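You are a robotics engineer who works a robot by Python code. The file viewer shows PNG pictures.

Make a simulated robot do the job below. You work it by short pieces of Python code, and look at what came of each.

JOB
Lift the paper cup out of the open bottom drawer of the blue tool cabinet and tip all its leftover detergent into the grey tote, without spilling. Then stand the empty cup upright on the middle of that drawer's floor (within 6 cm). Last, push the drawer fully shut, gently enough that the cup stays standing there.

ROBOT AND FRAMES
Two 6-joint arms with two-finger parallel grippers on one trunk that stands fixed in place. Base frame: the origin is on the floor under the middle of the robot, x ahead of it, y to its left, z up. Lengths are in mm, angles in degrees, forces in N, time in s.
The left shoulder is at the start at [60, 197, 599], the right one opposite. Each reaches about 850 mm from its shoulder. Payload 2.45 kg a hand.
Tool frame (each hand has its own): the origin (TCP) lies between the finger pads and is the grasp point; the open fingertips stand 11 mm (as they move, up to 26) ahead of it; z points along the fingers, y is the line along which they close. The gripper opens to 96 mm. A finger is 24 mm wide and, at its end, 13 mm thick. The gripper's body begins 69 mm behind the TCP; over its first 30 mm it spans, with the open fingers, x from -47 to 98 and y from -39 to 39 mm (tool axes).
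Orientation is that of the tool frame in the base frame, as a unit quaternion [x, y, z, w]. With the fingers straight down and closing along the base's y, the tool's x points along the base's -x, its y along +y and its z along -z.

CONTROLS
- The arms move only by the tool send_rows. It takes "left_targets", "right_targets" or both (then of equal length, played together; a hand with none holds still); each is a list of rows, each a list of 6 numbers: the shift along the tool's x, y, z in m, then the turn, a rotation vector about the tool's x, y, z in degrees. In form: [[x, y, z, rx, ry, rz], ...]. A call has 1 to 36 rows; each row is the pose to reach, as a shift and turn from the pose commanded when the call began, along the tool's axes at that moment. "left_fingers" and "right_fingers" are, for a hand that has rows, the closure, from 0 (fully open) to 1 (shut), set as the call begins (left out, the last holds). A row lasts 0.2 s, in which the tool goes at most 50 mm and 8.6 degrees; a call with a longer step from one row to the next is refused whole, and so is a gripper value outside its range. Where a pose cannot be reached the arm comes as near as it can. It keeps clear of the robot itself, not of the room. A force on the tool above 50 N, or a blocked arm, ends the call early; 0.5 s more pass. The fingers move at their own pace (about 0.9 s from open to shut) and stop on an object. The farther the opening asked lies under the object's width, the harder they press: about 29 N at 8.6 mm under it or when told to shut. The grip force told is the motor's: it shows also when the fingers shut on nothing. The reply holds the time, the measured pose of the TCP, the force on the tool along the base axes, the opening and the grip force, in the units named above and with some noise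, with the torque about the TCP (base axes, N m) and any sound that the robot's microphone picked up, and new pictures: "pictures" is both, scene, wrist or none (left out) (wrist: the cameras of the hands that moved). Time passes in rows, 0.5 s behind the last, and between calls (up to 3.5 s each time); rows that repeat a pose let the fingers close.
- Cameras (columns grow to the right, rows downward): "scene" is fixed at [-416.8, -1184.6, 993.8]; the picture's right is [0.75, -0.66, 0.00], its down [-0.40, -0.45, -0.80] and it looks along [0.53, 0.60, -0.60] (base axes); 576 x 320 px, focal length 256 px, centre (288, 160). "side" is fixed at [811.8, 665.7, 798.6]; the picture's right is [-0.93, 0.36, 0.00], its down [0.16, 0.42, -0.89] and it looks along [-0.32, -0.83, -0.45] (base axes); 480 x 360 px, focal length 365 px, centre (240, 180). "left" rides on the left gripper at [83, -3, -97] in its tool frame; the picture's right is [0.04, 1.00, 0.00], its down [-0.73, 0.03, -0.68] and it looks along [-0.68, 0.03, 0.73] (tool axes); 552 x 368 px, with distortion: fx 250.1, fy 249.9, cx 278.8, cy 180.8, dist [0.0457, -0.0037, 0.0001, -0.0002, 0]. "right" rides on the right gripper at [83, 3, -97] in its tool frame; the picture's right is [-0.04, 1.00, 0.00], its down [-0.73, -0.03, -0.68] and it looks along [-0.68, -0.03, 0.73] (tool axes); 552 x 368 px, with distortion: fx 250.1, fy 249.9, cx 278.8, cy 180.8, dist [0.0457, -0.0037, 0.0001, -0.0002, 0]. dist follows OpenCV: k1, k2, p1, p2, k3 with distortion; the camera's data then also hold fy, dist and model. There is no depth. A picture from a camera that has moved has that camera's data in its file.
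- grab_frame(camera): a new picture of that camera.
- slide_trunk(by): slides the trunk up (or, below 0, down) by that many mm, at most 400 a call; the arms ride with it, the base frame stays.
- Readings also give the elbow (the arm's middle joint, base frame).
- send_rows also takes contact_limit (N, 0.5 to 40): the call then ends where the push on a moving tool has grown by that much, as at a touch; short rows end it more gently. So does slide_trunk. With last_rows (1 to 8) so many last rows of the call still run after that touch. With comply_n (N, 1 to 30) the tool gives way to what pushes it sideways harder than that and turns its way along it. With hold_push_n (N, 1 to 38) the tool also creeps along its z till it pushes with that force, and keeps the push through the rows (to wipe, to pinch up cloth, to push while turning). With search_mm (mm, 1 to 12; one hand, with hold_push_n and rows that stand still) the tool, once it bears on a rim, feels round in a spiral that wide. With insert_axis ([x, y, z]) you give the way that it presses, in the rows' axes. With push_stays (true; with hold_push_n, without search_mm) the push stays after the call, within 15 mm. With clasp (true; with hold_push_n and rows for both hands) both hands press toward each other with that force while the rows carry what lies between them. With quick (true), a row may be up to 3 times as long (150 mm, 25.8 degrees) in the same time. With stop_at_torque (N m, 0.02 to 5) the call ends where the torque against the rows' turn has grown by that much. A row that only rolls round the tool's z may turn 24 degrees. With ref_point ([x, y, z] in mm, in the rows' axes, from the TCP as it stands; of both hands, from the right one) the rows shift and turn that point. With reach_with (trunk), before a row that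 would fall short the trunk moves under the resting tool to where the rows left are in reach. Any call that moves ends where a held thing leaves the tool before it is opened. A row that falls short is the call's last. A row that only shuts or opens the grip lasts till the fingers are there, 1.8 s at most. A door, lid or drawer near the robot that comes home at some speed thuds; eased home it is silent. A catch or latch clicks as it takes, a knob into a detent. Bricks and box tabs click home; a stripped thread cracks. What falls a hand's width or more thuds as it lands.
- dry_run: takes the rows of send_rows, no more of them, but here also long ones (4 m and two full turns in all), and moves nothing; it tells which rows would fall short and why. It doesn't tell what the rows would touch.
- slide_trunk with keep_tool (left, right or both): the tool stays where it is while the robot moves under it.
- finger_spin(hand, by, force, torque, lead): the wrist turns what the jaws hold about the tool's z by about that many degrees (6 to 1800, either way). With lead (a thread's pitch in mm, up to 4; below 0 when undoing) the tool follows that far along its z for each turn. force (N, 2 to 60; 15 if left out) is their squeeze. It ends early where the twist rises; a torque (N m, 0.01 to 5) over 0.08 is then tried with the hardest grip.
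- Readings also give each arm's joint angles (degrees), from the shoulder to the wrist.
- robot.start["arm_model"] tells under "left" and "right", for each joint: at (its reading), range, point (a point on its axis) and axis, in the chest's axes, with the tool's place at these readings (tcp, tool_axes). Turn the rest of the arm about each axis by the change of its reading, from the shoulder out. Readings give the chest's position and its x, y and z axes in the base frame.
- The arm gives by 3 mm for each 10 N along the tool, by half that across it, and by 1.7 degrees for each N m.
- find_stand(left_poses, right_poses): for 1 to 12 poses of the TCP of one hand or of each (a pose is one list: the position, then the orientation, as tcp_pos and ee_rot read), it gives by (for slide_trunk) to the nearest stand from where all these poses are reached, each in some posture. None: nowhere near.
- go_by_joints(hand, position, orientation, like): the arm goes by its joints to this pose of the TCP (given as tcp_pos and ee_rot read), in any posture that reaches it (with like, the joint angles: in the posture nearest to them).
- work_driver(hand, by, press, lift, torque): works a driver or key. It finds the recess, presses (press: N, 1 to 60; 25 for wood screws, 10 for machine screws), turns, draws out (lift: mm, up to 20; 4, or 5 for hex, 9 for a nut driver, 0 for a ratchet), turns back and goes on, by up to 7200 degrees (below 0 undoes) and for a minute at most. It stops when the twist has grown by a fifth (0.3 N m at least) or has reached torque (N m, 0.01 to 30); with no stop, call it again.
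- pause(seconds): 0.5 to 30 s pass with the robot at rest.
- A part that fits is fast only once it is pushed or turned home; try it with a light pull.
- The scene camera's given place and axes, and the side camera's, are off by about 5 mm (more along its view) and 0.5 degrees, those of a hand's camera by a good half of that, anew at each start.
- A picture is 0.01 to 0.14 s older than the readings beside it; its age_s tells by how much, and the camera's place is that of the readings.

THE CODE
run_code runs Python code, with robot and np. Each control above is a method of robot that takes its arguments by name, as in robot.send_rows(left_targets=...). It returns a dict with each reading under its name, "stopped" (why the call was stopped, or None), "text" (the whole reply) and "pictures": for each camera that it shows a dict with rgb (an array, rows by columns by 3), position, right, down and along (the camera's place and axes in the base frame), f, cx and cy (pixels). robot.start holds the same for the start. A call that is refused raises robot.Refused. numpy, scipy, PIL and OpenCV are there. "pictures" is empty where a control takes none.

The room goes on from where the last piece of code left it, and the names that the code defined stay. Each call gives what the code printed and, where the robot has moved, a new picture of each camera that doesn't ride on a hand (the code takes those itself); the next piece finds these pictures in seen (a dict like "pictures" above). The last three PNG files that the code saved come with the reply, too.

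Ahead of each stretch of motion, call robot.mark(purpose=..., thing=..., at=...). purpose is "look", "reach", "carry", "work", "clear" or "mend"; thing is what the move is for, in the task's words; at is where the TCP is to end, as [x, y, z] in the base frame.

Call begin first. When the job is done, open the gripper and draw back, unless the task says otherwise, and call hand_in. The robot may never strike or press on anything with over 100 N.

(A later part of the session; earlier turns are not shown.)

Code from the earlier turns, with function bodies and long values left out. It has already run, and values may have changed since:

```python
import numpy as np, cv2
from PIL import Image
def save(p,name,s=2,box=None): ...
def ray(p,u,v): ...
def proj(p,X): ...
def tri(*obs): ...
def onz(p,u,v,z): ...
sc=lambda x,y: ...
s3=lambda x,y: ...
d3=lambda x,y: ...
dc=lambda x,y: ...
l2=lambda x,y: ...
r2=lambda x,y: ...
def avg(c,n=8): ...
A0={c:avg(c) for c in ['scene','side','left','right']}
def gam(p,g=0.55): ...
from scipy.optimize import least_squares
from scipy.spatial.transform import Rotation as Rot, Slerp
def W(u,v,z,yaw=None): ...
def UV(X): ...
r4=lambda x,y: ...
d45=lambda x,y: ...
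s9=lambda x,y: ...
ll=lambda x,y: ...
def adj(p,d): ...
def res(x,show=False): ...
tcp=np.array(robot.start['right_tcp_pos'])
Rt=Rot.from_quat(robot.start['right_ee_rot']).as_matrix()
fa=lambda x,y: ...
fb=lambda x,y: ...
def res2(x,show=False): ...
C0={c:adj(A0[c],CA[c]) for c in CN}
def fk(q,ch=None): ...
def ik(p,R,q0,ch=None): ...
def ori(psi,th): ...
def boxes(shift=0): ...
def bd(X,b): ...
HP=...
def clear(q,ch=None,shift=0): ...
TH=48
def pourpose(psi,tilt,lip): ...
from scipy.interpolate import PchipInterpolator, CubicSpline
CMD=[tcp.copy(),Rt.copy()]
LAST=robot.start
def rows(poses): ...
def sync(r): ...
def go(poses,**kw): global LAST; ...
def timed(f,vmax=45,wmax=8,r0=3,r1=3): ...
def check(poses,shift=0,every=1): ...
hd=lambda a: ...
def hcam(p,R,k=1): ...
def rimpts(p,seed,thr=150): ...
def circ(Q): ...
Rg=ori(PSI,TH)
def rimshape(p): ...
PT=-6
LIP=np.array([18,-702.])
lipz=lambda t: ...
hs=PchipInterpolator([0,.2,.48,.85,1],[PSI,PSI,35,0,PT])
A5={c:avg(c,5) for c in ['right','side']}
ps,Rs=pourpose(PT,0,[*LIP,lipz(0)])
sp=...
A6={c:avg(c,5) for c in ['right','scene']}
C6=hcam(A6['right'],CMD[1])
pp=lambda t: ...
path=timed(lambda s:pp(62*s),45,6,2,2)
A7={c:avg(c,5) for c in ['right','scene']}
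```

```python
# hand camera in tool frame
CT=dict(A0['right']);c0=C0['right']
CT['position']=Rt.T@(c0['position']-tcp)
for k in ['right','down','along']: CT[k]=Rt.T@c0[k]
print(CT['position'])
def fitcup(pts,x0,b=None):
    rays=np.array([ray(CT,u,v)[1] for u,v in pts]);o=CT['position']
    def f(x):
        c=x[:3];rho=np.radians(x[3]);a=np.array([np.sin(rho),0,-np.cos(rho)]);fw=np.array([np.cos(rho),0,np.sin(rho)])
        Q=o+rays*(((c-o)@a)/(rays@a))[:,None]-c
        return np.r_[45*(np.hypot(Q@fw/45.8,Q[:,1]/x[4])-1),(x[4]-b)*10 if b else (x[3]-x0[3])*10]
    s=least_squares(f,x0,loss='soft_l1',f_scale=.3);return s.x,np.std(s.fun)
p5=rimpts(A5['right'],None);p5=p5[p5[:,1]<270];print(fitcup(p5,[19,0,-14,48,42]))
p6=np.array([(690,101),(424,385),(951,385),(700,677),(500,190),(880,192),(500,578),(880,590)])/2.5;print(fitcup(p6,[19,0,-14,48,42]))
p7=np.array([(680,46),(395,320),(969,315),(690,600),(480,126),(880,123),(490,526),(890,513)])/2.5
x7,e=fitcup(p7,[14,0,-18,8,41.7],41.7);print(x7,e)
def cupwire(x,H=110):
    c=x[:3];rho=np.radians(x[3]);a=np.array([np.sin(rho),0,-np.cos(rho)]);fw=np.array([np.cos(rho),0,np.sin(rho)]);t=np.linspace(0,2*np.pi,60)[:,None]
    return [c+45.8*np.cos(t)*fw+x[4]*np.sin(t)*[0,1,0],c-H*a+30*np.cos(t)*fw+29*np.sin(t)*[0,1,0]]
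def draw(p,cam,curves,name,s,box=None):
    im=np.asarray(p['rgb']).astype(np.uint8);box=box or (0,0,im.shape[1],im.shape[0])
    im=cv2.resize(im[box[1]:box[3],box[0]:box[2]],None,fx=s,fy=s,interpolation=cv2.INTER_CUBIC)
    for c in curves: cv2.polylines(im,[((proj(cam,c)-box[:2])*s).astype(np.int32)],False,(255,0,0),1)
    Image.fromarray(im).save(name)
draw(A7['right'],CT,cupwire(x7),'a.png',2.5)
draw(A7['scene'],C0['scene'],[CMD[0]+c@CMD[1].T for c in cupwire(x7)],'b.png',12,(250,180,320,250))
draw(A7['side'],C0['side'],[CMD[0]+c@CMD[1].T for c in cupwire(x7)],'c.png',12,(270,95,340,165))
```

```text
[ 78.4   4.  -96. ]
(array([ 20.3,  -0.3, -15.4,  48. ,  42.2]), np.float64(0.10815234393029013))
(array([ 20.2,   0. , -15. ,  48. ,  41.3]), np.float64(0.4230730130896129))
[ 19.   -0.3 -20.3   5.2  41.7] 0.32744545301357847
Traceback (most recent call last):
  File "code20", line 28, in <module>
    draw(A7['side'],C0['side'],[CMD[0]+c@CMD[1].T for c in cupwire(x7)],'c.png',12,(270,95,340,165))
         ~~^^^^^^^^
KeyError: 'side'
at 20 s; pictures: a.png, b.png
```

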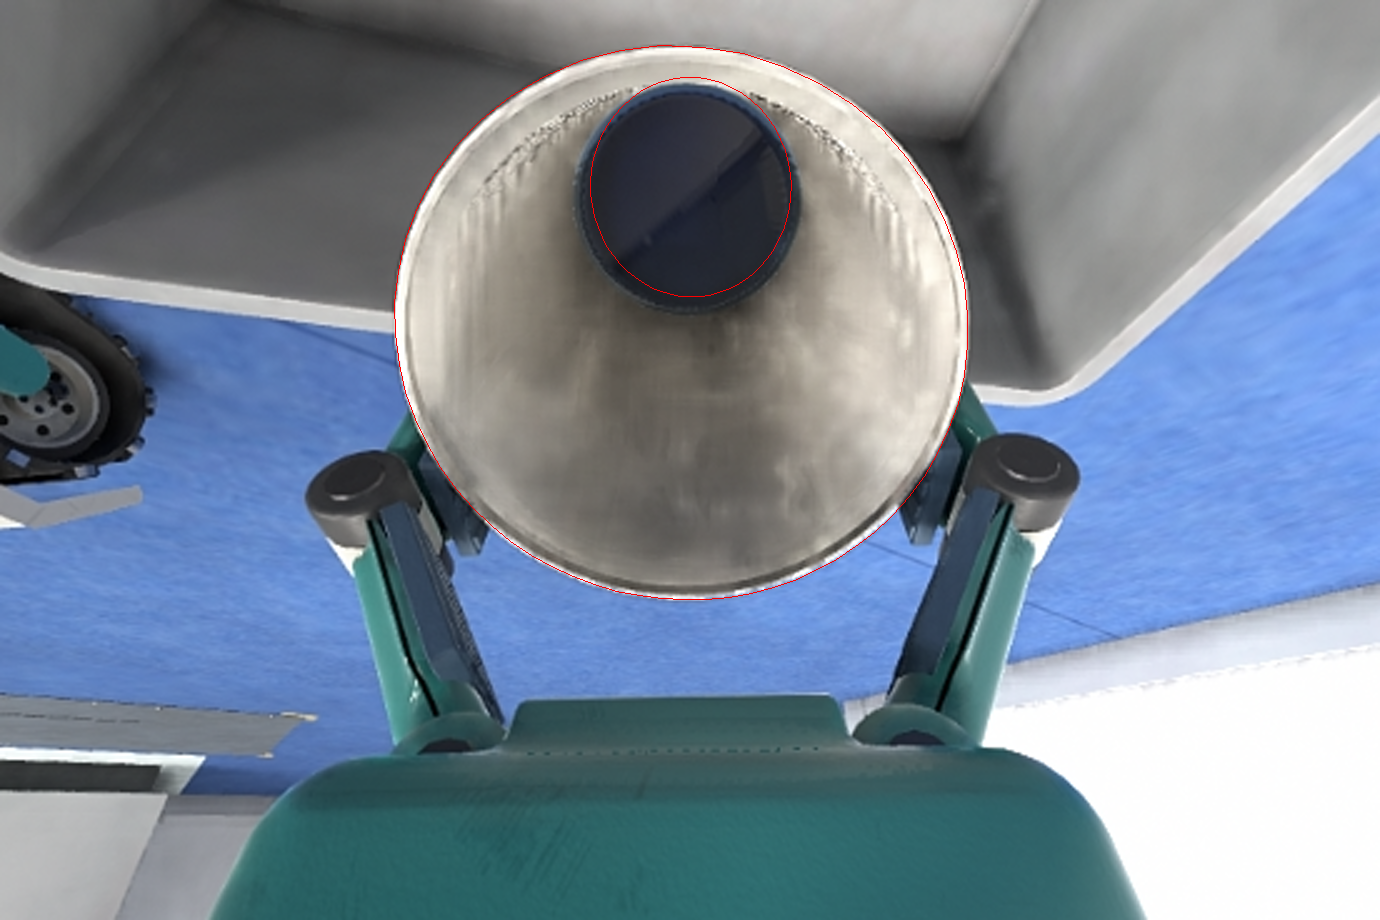

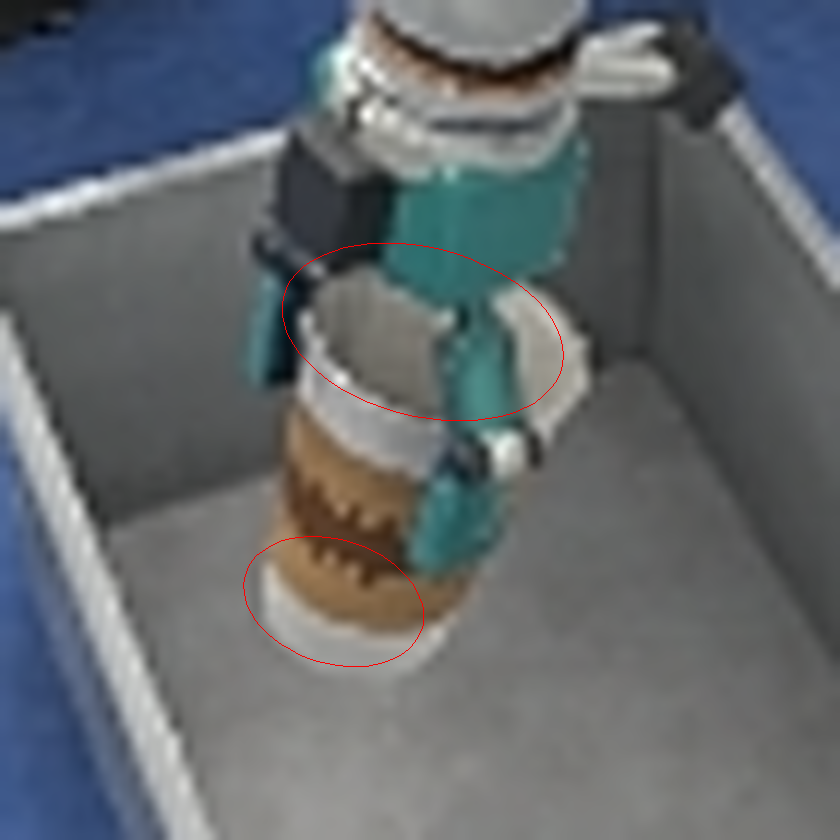

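```python
def cupframe(x):
    rho=np.radians(x[3]);return np.array(x[:3]),np.array([np.sin(rho),0,-np.cos(rho)]),np.array([np.cos(rho),0,np.sin(rho)])
def pose2(x,psi,t,phi,s,rimc):
    c,a,f=cupframe(x);ph=np.radians(phi);d=np.sin(ph)*f+s*np.cos(ph)*np.array([0,1.,0])
    t=np.radians(t);Z=np.array([0,0,1.]);aw=np.cos(t)*Z+np.sin(t)*hd(psi);dw=np.cos(t)*hd(psi)-np.sin(t)*Z
    R=np.stack([aw,dw,np.cross(aw,dw)],1)@np.stack([a,d,np.cross(a,d)],1).T
    return np.array(rimc)-R@c,R
TC=np.array([[-36,-470,173],[242,-563,173],[113,-936,173],[-163,-843,173],[-36,-470,173.]])
TR=np.vstack([np.linspace(TC[i],TC[i+1],80) for i in range(4)])
def toteclear(q,x):
    p,R,pts=fk(q);arm=np.vstack([np.linspace(pts[4],pts[5],20),np.linspace(pts[5],p-69*R[:,2],20)])
    cw=np.vstack(cupwire(x))@R.T+p
    md=lambda X:round(np.linalg.norm(X[:,None]-TR,axis=2).min())
    return md(arm),md(p+HP@R.T),md(cw)
rc0=CMD[0]+CMD[1]@x7[:3];t0=14+x7[3];print(rc0,t0)
for s_,psiE,rcE in [(1,20,[30,-695,320]),(1,35,[30,-705,320]),(-1,115,[50,-705,320]),(-1,135,[50,-705,320])]:
    print(s_,psiE);q=np.array(LAST['right_joint angles'])
    k=[0,.2,.4,.6,.8,1]
    sp=PchipInterpolator(k,np.c_[np.interp(k,[0,.6],[PT,psiE]),[t0,23,37,65,90,115],[90,55,32,21,20,20],[rc0+(np.array(rcE)-rc0)*w for w in [0,.2,.4,.6,.8,1]]])
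    for s in np.linspace(0,1,11):
        v=sp(s);p,R=pose2(x7,*v[:3],s_,v[3:]);q,e=ik(p,R,q);print('  ',v[:3],p,q,round(e,1),toteclear(q,x7))
```

```text
[  -1.9 -699.6  285.3] 19.191159494976358
1 20
   [-6.  19.2 90. ] [ -25.1 -697.5  270.2] [ 93.6  45.8   0.   80.7 -22.   36.2 110.8] 0.0 (192, 103, 46)
   [-1.7 20.3 70.8] [ -21.5 -704.4  273.8] [ 92.6  46.6   0.   77.8 -23.4  39.5  89.1] 0.0 (199, 107, 50)
   [ 2.7 23.  55. ] [ -16.3 -709.7  277.4] [ 90.6  47.2   0.   76.2 -28.5  42.2  74.7] 0.0 (207, 114, 53)
   [ 7.  28.4 41.9] [ -10.8 -713.5  281.7] [ 87.5  47.9   0.   76.  -38.3  45.1  67.8] 0.0 (215, 125, 56)
   [11.3 37.  32. ] [  -6.  -716.1  286.9] [ 83.6  49.    0.   76.9 -51.8  49.4  68.3] 0.0 (223, 142, 59)
   [16.8 50.  24.9] [  -1.8 -718.4  293.8] [ 79.   51.8   0.   78.7 -68.7  57.5  74.5] 0.0 (215, 145, 65)
   [20. 65. 21.] [   1.8 -719.5  302.1] [ 75.4  57.1   0.   77.5 -80.8  70.2  80.8] 0.0 (202, 140, 78)
   [20.  77.7 20.3] [   4.7 -719.3  310.4] [ 73.7  63.4   0.   72.1 -86.   82.5  83.7] 0.0 (182, 134, 95)
   [20. 90. 20.] [   8.5 -718.6  318.6] [ 73.   70.3   0.   64.8 -90.9  94.   84.3] 0.0 (152, 117, 118)
   [ 20.  102.5  20. ] [  13.3 -717.5  326.7] [ 73.3  78.1   0.   55.1 -97.1 104.8  82.5] 0.0 (114, 105, 145)
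   [ 20. 115.  20.] [  19.  -716.2  334.3] [  74.4   87.2    0.    41.5 -106.   113.8   76.9] 0.0 (75, 96, 156)
1 35
   [-6.  19.2 90. ] [ -25.1 -697.5  270.2] [ 93.6  45.8   0.   80.7 -22.   36.2 110.8] 0.0 (192, 103, 46)
   [ 0.8 20.3 70.8] [ -21.2 -706.4  273.8] [ 92.5  46.5   0.   78.  -23.9  38.7  87.1] 0.0 (199, 106, 51)
   [ 7.7 23.  55. ] [ -15.2 -713.5  277.4] [ 90.4  46.9   0.   77.1 -30.   40.3  71.3] 0.0 (208, 114, 54)
   [14.5 28.4 41.9] [  -8.7 -718.8  281.7] [ 87.3  47.    0.   78.4 -41.8  41.4  64.5] 0.0 (217, 125, 58)
   [21.3 37.  32. ] [  -2.6 -722.7  286.9] [ 83.4  47.3   0.   81.8 -59.5  43.6  67.4] 0.0 (225, 143, 62)
   [29.9 50.  24.9] [   3.4 -726.4  293.8] [ 79.1  48.9   0.   87.5 -82.9  50.5  78.7] 0.0 (214, 141, 71)
   [35. 65. 21.] [   8.2 -728.8  302.1] [ 75.8  53.5   0.   89.5 -98.   64.3  88.5] 0.0 (204, 136, 87)
   [35.  77.7 20.3] [  11.2 -729.5  310.4] [  74.1   59.5    0.    85.6 -101.8   77.6   92.3] 0.0 (187, 133, 105)
   [35. 90. 20.] [  14.9 -729.7  318.6] [  73.4   66.1    0.    79.5 -104.9   89.8   93.9] 0.0 (153, 116, 127)
   [ 35.  102.5  20. ] [  19.5 -729.3  326.7] [  73.7   73.3    0.    71.  -108.8  101.3   93.4] 0.0 (113, 107, 153)
   [ 35. 115.  20.] [  24.9 -728.3  334.3] [  74.9   81.1    0.    59.9 -114.7  111.2   90.4] 0.0 (76, 96, 158)
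-1 115
   [-6.  19.2 90. ] [ -25.1 -697.5  270.2] [ 93.6  45.8   0.   80.7 -22.   36.2 110.8] 0.0 (192, 103, 46)
   [14.2 20.3 70.8] [ -20.1 -700.6  273.8] [ 92.9  42.8   0.   88.2 -31.5  26.1 120. ] 0.0 (197, 102, 55)
   [34.3 23.  55. ] [ -14.7 -705.   277.6] [ 92.8  40.5   0.   95.1 -49.8  15.9 134.8] 0.0 (200, 100, 66)
   [54.5 28.4 41.9] [  -8.5 -710.8  281.9] [ 93.4  39.    0.  100.  -94.    8.7 172. ] 10.4 (206, 101, 83)
   [74.7 37.  32. ] [  -0.4 -717.9  287.3] [  94.7   38.4    0.    96.9 -104.2    2.3  172. ] 56.8 (224, 118, 105)
   [99.9 50.  24.9] [  12.7 -726.2  294.3] [103.1  43.1   0.  110.6 -35.3 -44.6  79.4] 0.0 (195, 106, 110)
   [115.  65.  21.] [  24.5 -730.   302.7] [108.5  50.5   0.  105.4 -51.4 -64.7  80.1] 0.0 (186, 118, 102)
   [115.   77.7  20.3] [  29.6 -730.7  311. ] [108.8  56.5   0.  103.6 -48.7 -80.   75.9] 0.0 (177, 122, 112)
   [115.  90.  20.] [  34.5 -730.5  319.2] [108.2  62.8   0.   99.1 -47.1 -93.5  73.4] 0.0 (152, 116, 128)
   [115.  102.5  20. ] [  38.9 -729.4  327.3] [ 106.9   69.5    0.    92.2  -45.2 -105.4   72.4] 0.0 (114, 104, 150)
   [115. 115.  20.] [  42.9 -727.4  334.8] [ 104.9   76.1    0.    82.6  -42.2 -115.    73.2] 2.1 (75, 97, 155)
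-1 135
   [-6.  19.2 90. ] [ -25.1 -697.5  270.2] [ 93.6  45.8   0.   80.7 -22.   36.2 110.8] 0.0 (192, 103, 46)
   [17.5 20.3 70.8] [ -20.1 -701.9  273.8] [ 93.1  42.7   0.   88.7 -31.8  24.9 117.1] 0.0 (197, 100, 56)
   [41. 23. 55.] [ -14.1 -707.7  277.6] [ 93.5  40.3   0.   95.9 -50.4  13.1 128.5] 0.0 (200, 97, 70)
   [64.5 28.4 41.9] [  -6.5 -714.5  281.9] [  94.9   39.     0.    99.5 -104.3    4.   172. ] 13.7 (206, 100, 91)
   [88. 37. 32.] [   3.9 -721.9  287.3] [ 99.4  39.5   0.  107.5 -28.5 -23.3  80.5] 0.0 (200, 97, 118)
   [117.4  50.   24.9] [  20.4 -728.5  294.3] [107.2  45.1   0.  102.8 -62.5 -45.6  88.4] 0.0 (193, 114, 98)
   [135.  65.  21.] [  34.  -730.   302.7] [111.7  53.9   0.   91.2 -78.3 -65.9  90.8] 0.0 (185, 121, 93)
   [135.   77.7  20.3] [  39.3 -730.7  311. ] [112.4  59.6   0.   88.3 -73.6 -79.   86.3] 0.0 (174, 127, 102)
   [135.  90.  20.] [  43.9 -730.7  319.2] [112.   65.8   0.   83.3 -70.  -91.   84. ] 0.0 (151, 109, 120)
   [135.  102.5  20. ] [  47.8 -729.9  327.3] [ 110.7   72.6    0.    76.1  -65.8 -102.3   83.4] 0.0 (119, 98, 144)
   [135. 115.  20.] [  51.  -728.5  334.8] [ 108.5   79.7    0.    66.4  -60.2 -112.2   85.2] 0.0 (79, 95, 158)
at 20 s; pictures: none, as the robot has not moved
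```

```python
k=[0,.25,.5,.75,1]
rcM=np.array([20,-712,288.])
sp=PchipInterpolator(k,np.c_[np.interp(k,[0,1],[PT,35]),[t0,20.5,26,39,60],[90,62,41,27,20],[rc0+(rcM-rc0)*w for w in k]])
def f(s):
    v=sp(s);return pose2(x7,*v[:3],1,v[3:])
path=timed(f,45,7,3,2);print(len(path))
rcz=lambda t:[20,-712,np.interp(t,[60,90,114],[288,290,314])]
pour=lambda t,x=None:pose2(x7 if x is None else x,35,t,20,1,rcz(t))
print(robot.dry_run(right_targets=rows(path+[pour(t) for t in range(66,115,6)]))['text'])
robot.mark(purpose='work',thing='paper cup (tip the detergent into the grey tote)',at=[float(x) for x in pour(114)[0]])
r=go(path,right_fingers=1-72.3/96)
A8={c:avg(c,5) for c in ['right','scene']}
draw(A8['right'],CT,cupwire(x7),'a.png',2.5);save(A8['scene'],'b.png',5,(200,120,400,310))
```

```text
20
every row is in reach
time_s: 24.0
right_tcp_pos: [12.7, -739.4, 281.3]
right_ee_rot: [0.551, 0.678, -0.452, -0.179]
right_wrist_force: [-0.6, -0.7, -2.5]
right_torque: [0.03, -0.05, -0.02]
right_width: 74.4
right_gripper_force: 4.8
right_joint angles: [76.6, 55.0, 0.0, 85.2, -94.8, 58.8, 83.1]
right_elbow: [128.4, -521.4, 654.6]
right joints allow a turn about the tool's z of: [90.0, -250.0]
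trunk travel left (down, up): [-74.0, 516.0]
chest position: [0.6, -0.1, 597.2]
chest axes: [[1.0, 0.0, -0.0005], [0.0, 1.0, 0.0001], [0.0005, -0.0001, 1.0]]
err [ 1.3 -1.7 -0.5] [-0.2 -0.3 -0.2]
at 24 s; pictures: scene, side, a.png, b.png
```

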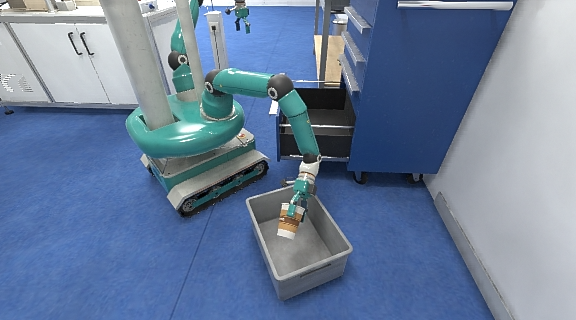

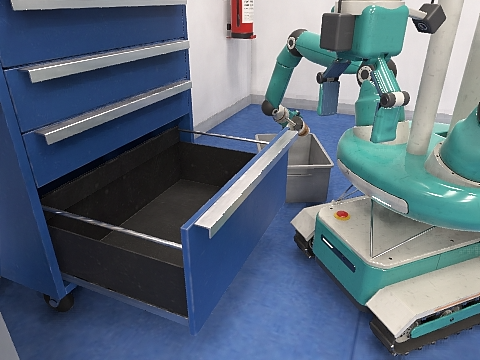

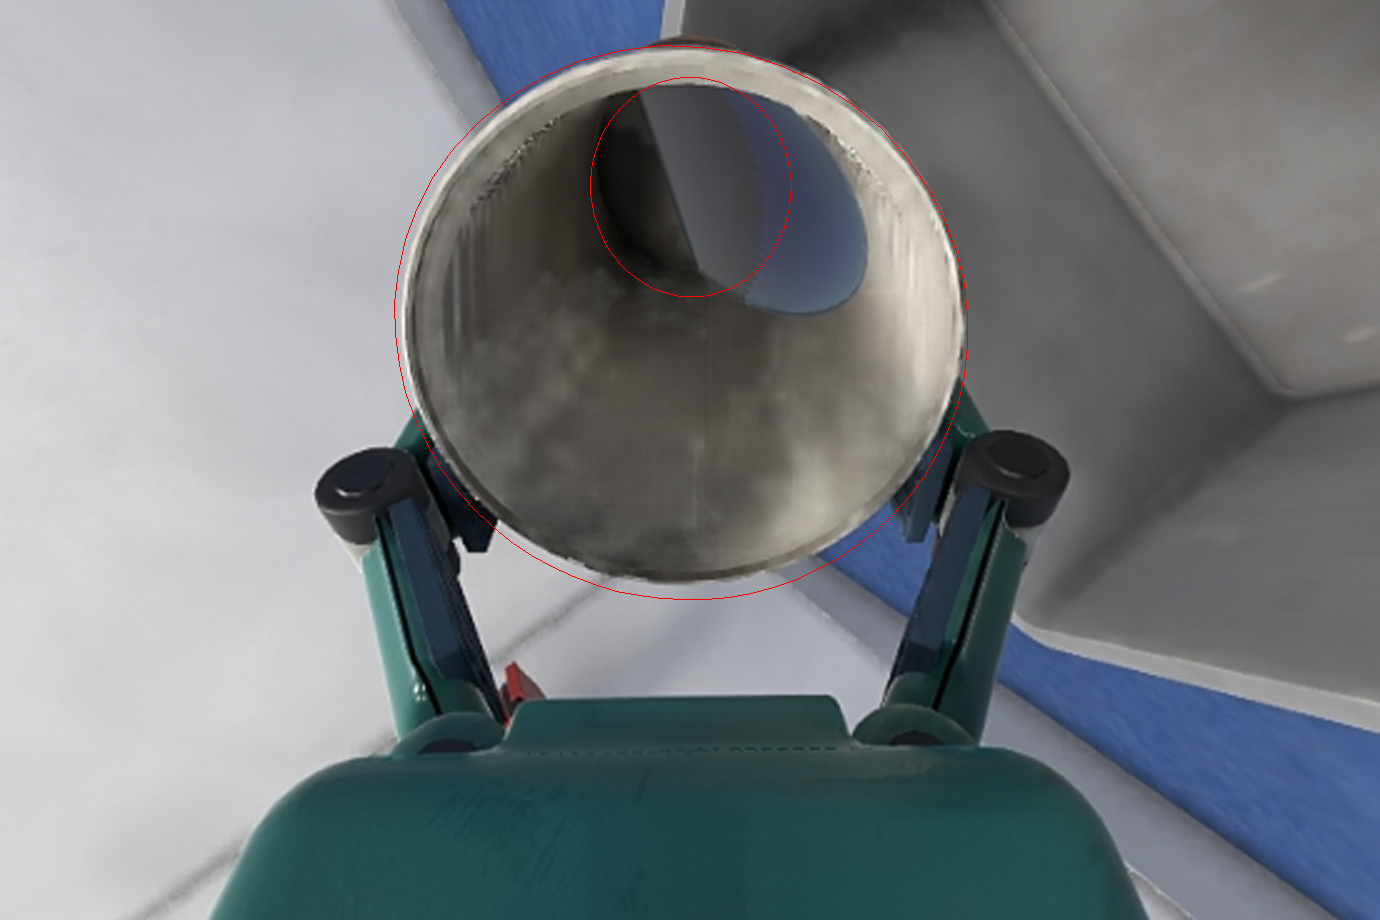

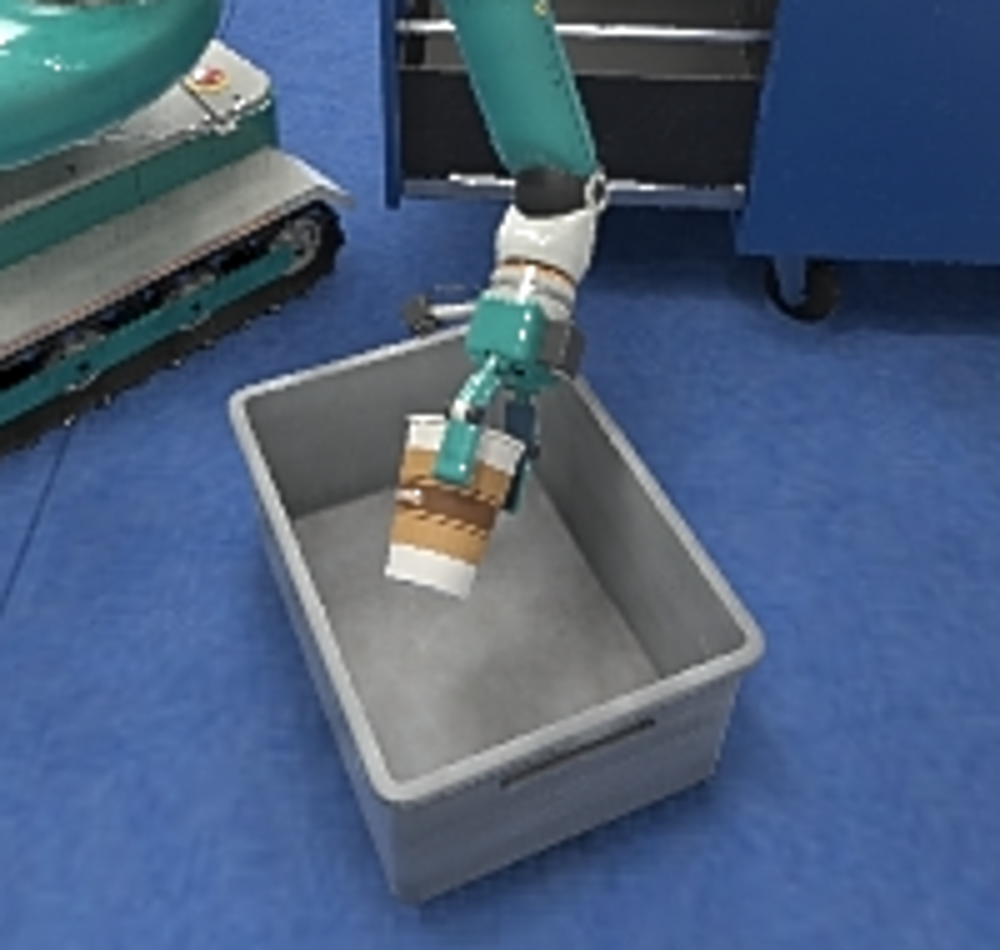

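```python
ts=list(np.arange(62,95,2))+[97,100,103.5,107,110,112.5,114]+[114]*5
r=go([pour(t) for t in ts])
A9={c:avg(c,5) for c in ['right','scene','side']}
draw(gam(A9['right'],.7),CT,[],'a.png',2.5);save(A9['scene'],'b.png',5,(200,120,400,310));save(A9['side'],'c.png',7,(230,80,360,220))
```

```text
time_s: 29.9
right_tcp_pos: [14.1, -735.6, 326.8]
right_ee_rot: [-0.368, -0.42, 0.783, 0.272]
right_wrist_force: [-0.3, 0.1, 0.1]
right_mean force: [-0.16, -0.23, -0.02]
right_torque: [-0.03, -0.03, 0.01]
right_width: 74.4
right_gripper_force: 4.6
right_joint angles: [75.9, 81.9, 0.0, 57.7, -115.4, 108.9, 89.4]
right_elbow: [141.5, -506.6, 496.1]
right joints allow a turn about the tool's z of: [80.0, -260.0]
trunk travel left (down, up): [-74.0, 516.0]
chest position: [0.6, 0.0, 597.2]
chest axes: [[1.0, 0.0, -0.0004], [0.0, 1.0, 0.0], [0.0004, 0.0, 1.0]]
err [-0.6 -0.2 -1.2] [ 0.  -0.1 -0.1]
at 30 s; pictures: scene, side, a.png, b.png, c.png
```

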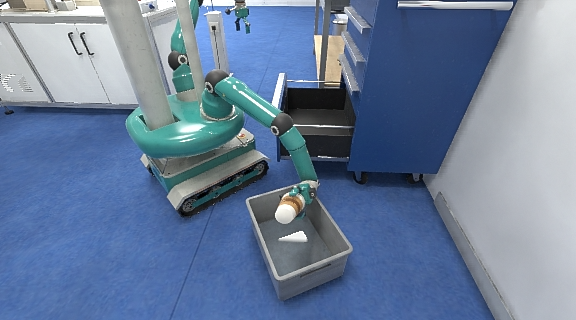

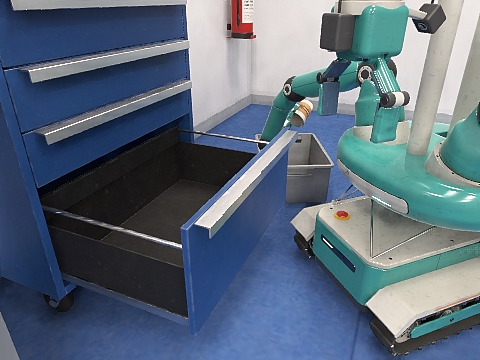

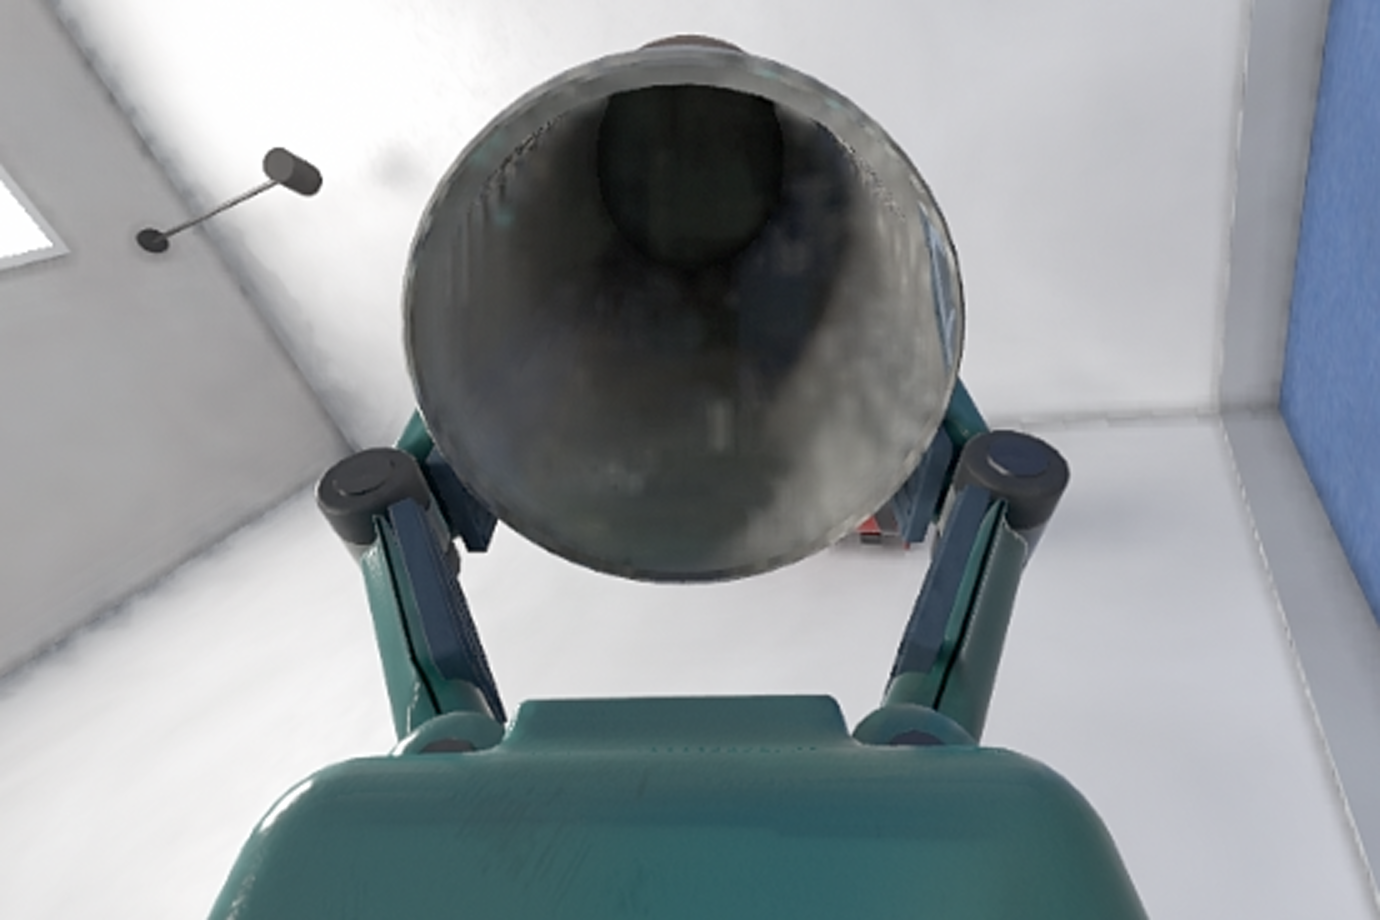

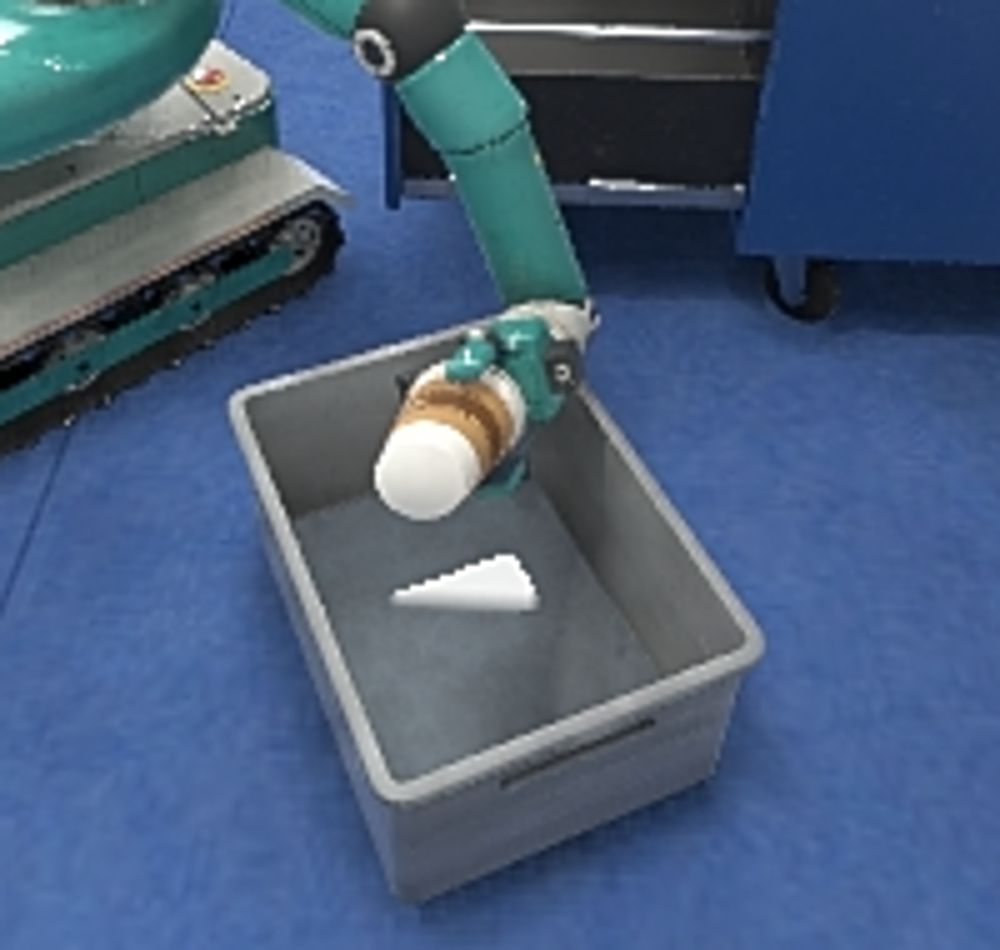

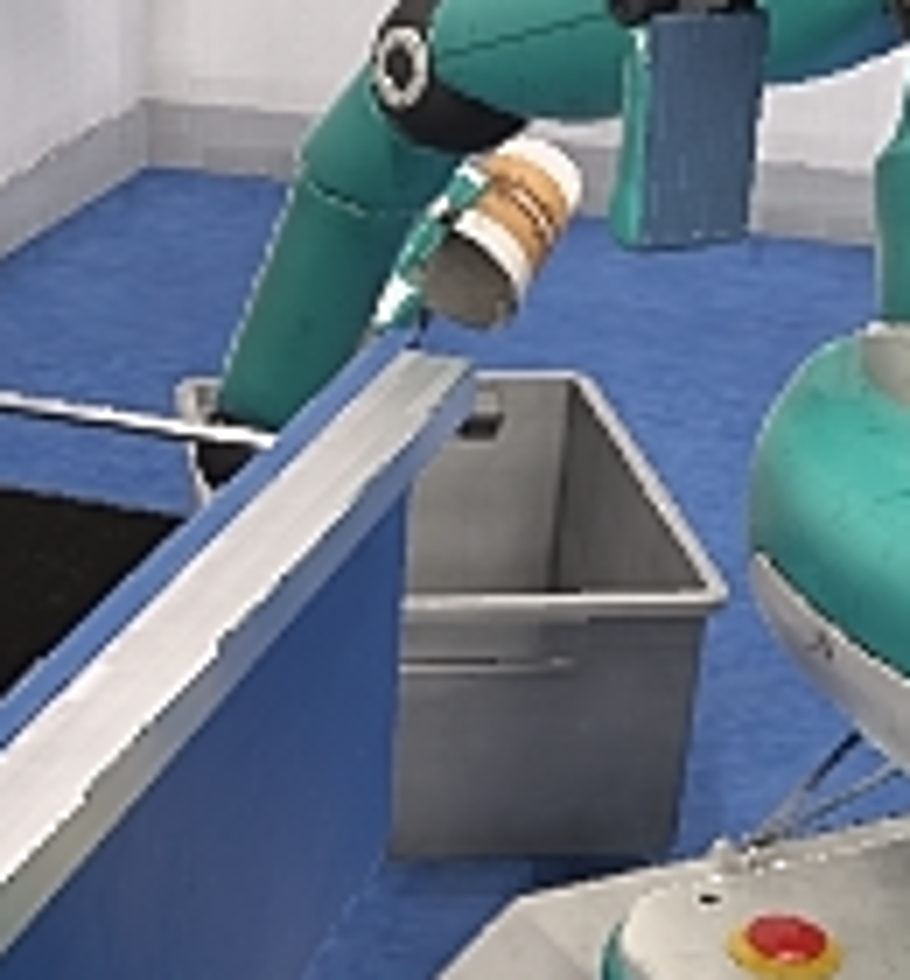

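```python
r=robot.pause(seconds=2.0);LAST=r
print(r['right_width'],r['right_gripper_force'])
A10={c:avg(c,6) for c in ['right','scene']}
im=np.hstack([gam(A9['right'],.6)['rgb'][10:190,290:410],gam(A10['right'],.6)['rgb'][10:190,290:410]])
save({'rgb':im},'a.png',6)
save(gam(A10['right'],.5),'b.png',5,(150,0,400,245))
```

```text
74.4 4.4
at 32 s; pictures: scene, side, a.png, b.png
```

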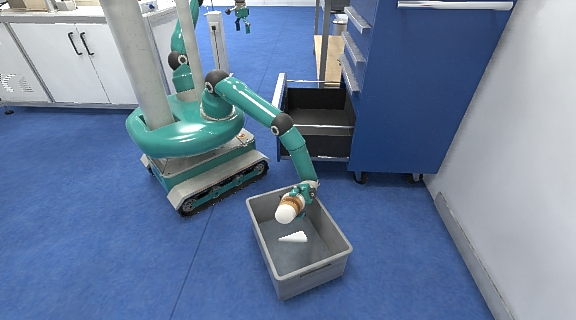

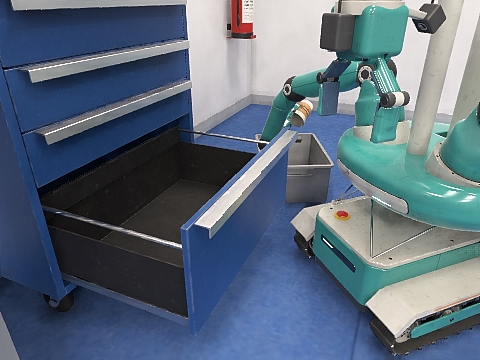

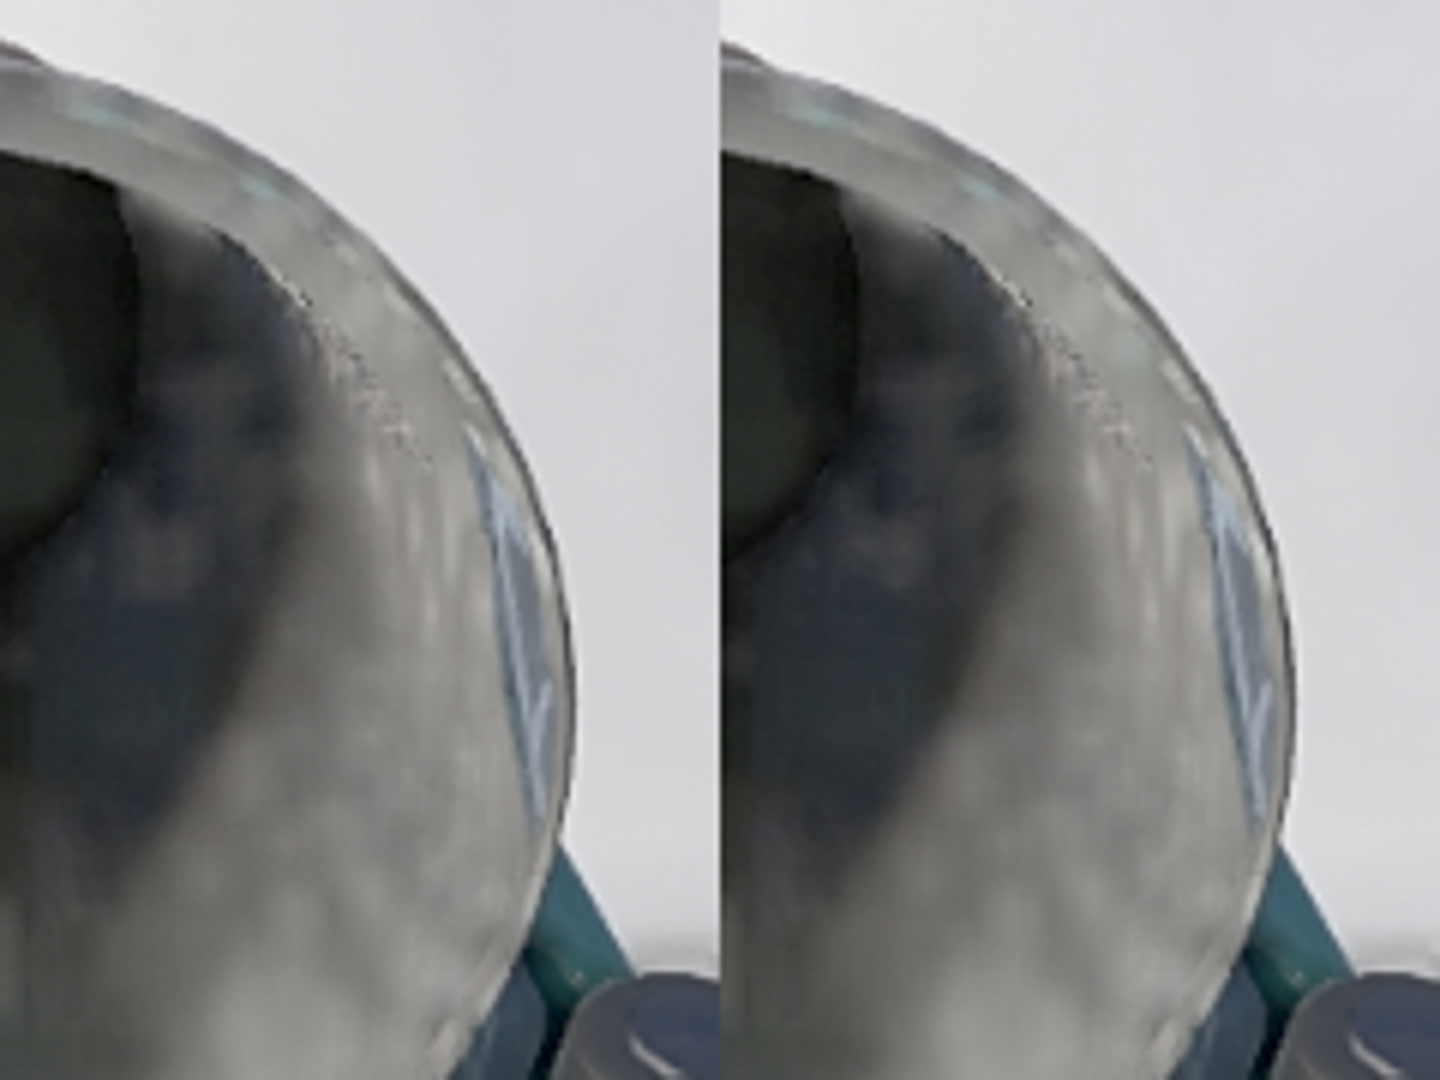

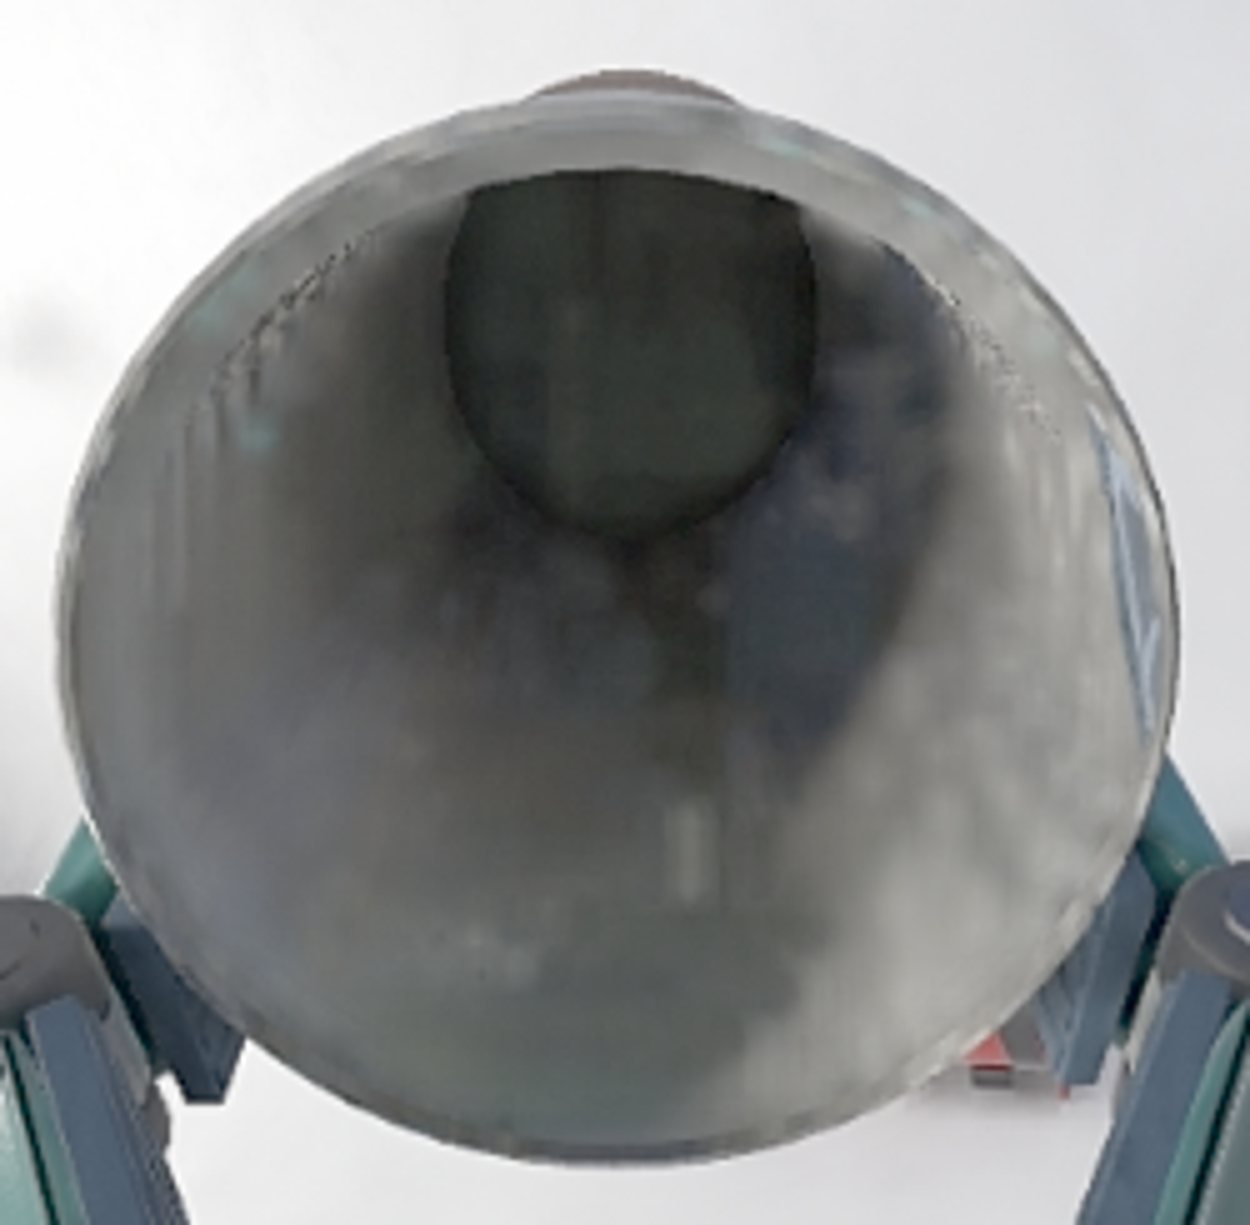

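```python
z5=lambda L:np.array([(150+x/5,y/5) for x,y in L])
rimP=z5([(630,88),(55,620),(1181,620),(630,1166),(240,1030),(1020,1010),(210,270),(1040,270),(400,137),(860,135)])
botP=z5([(445,320),(818,310),(630,540),(490,470),(770,470),(467,200),(800,205)])
def fitfull(rimP,botP,x0):
    o=CT['position'];r1=np.array([ray(CT,u,v)[1] for u,v in rimP]);r2_=np.array([ray(CT,u,v)[1] for u,v in botP])
    def f(x):
        c=x[:3];Rc=(Rot.from_euler('y',-x[3],degrees=True)*Rot.from_euler('x',x[5],degrees=True)).as_matrix();fw,yy,a=Rc[:,0],Rc[:,1],-Rc[:,2]
        out=[]
        for rays,cc,k in [(r1,c,1),(r2_,c-106*a,x[6]/45.8)]:
            Q=o+rays*(((cc-o)@a)/(rays@a))[:,None]-cc
            out+=list(45*k*(np.hypot(Q@fw/(45.8*k),Q@yy/(x[4]*k))-1))
        return np.r_[out,(x[4]-40.5)*.5]
    s=least_squares(f,x0);return s.x,np.std(s.fun)
x10,e=fitfull(rimP,botP,[19,0,-20,2,40.5,0,29]);print(x10,e)
draw(gam(A10['right'],.5),CT,cupwire(x10,106),'a.png',5,(150,0,400,245))
# drawer floor from the hand camera's picture at the lift
C5=hcam(A5['right'],Rg)
Xb=tri((C5,1343/2.5,281/2.5),(C0['right'],*r4(667,855)[1:]));print(UV(Xb[0]),Xb[1],UV(onz(C5,1343/2.5,281/2.5,157)),UV(onz(C5,1376/2.5,700/2.5,157)))
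print(UV(onz(C0['side'],*d45(813,400)[1:],157)))
```

```text
[ 19.3   0.2 -20.1   0.8  40.7   0.2  29.3] 0.4367501152029101
[829.4 567.8 164.4] [2.4, 2.4] [833.2 569.2 157. ] [837.5 385.5 157. ]
[840.8 -26.4 157. ]
at 32 s; pictures: a.png
```

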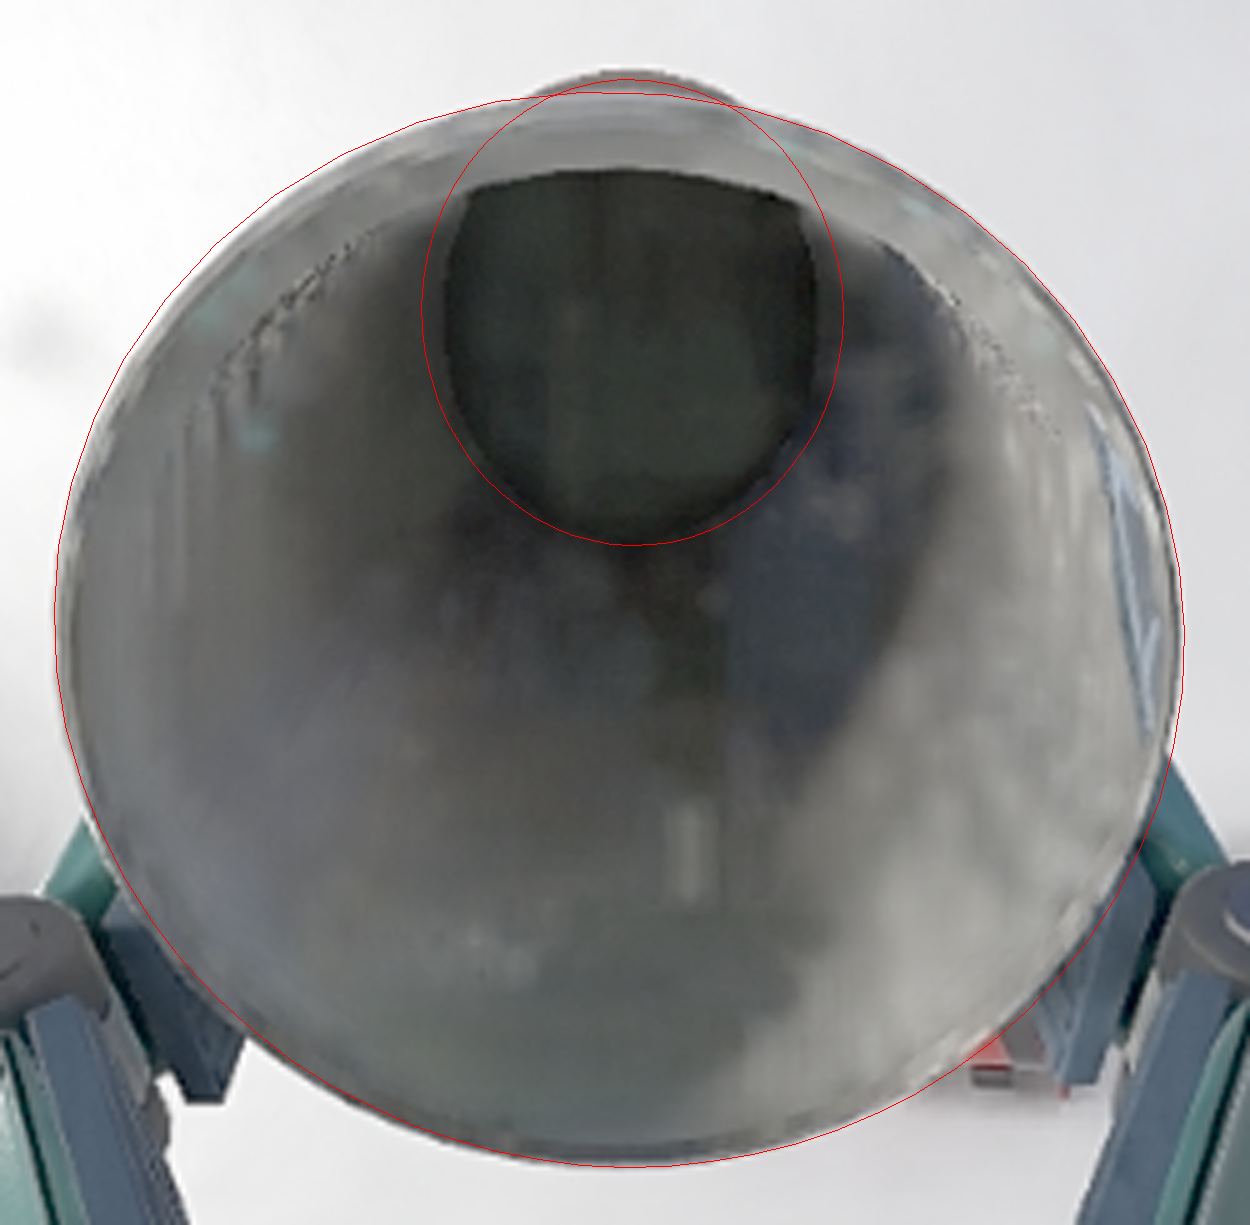

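```python
Rp=ori(45,x10[3]);cm=W(634,271.5,268);pplace=cm-Rp@x10[:3];print(cm,pplace,UV(pplace),UV(CMD[0]))
up=UV(pplace)+[0,0,18]
sp=PchipInterpolator([0,.16,.36,.54,.69,.86,1],[UV(CMD[0]),[532,-500,345],[552,-350,470],[580,-140,528],[602,50,520],[628,215,410],up])
Rm=pour(78)[1]
sl=Slerp([0,.16,.72,1],Rot.from_matrix([CMD[1],Rm,Rp,Rp]))
path=timed(lambda s:(W(*sp(s)),sl(s).as_matrix()),48.5,8.3,2,4);print(len(path))
check(path,every=2)
print([round(min(bd(p+np.vstack(cupwire(x10))@R.T,b) for b in boxes().values())) for p,R in path])
print(robot.dry_run(right_targets=rows(path))['text'] if len(path)<=36 else '')
```

```text
[ 640.1 -256.7  268. ] [ 626.5 -270.   247.7] [633.8 252.5 247.7] [ 530.7 -509.3  328. ]
28
0 [ 530.7 -509.3  328. ] [  75.7   80.3    0.    60.3 -114.2  107.7   90.3] 0.0 ((206, 'front'), (329, 'railR'))
2 [ 531.  -507.2  332.1] [  73.6   69.2    0.    75.1 -107.4   96.6   93.2] 0.0 ((230, 'front'), (315, 'front'))
4 [ 531.8 -501.4  342.6] [  72.5   56.8    0.    87.3 -101.4   81.6   91.3] 0.0 ((253, 'railR'), (304, 'front'))
6 [ 537.  -462.3  385.5] [ 68.3  43.8   0.   94.1 -86.9  73.2  88.8] 0.0 ((253, 'railR'), (257, 'railR'))
8 [ 546.8 -389.2  446.8] [ 60.1  31.2   0.   98.5 -70.1  73.2  85.8] 0.0 ((234, 'cab'), (201, 'railR'))
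10 [ 558.2 -304.4  489.7] [ 51.2  23.1   0.   98.5 -54.   75.8  86.4] 0.0 ((193, 'cab'), (175, 'railR'))
12 [ 570.4 -213.9  518.8] [ 41.7  19.2   0.   96.5 -41.5  78.6  92.3] 0.0 ((151, 'uph'), (156, 'uph'))
14 [ 582.5 -119.5  527.9] [ 32.6  18.7   0.   94.8 -31.8  76.9 102.7] 0.0 ((127, 'uph'), (118, 'uph'))
16 [593.1 -24.2 525. ] [ 24.   20.7   0.   93.8 -25.4  70.8 115. ] 0.0 ((133, 'uph'), (90, 'uph'))
18 [604.9  70.5 516.5] [ 16.4  24.1   0.   92.9 -22.1  60.4 128.4] 0.0 ((148, 'uph'), (83, 'uph'))
20 [618.1 155.  474.3] [ 10.7  36.5   0.   83.4 -22.7  57.9 136. ] 0.0 ((139, 'uph'), (71, 'uph'))
22 [628.5 218.  404. ] [  8.6  51.1   0.   71.7 -23.4  55.9 139.3] 0.0 ((129, 'uph'), (90, 'uph'))
24 [633.  247.1 319.3] [  9.5  64.3   0.   62.3 -24.5  52.2 140.4] 0.0 ((124, 'uph'), (92, 'cab'))
26 [633.8 252.4 271.7] [ 10.7  71.    0.   57.3 -25.1  50.2 140.2] 0.0 ((126, 'uph'), (91, 'cab'))
27 [633.8 252.5 265.7] [ 10.9  71.8   0.   56.7 -25.2  49.9 140.1] 0.0 ((127, 'uph'), (91, 'cab'))
[434, 434, 433, 429, 424, 410, 375, 336, 298, 260, 224, 193, 169, 130, 82, 50, 50, 61, 95, 105, 101, 108, 124, 112, 72, 42, 24, 18]
every row is in reach
at 32 s; pictures: scene, side
```

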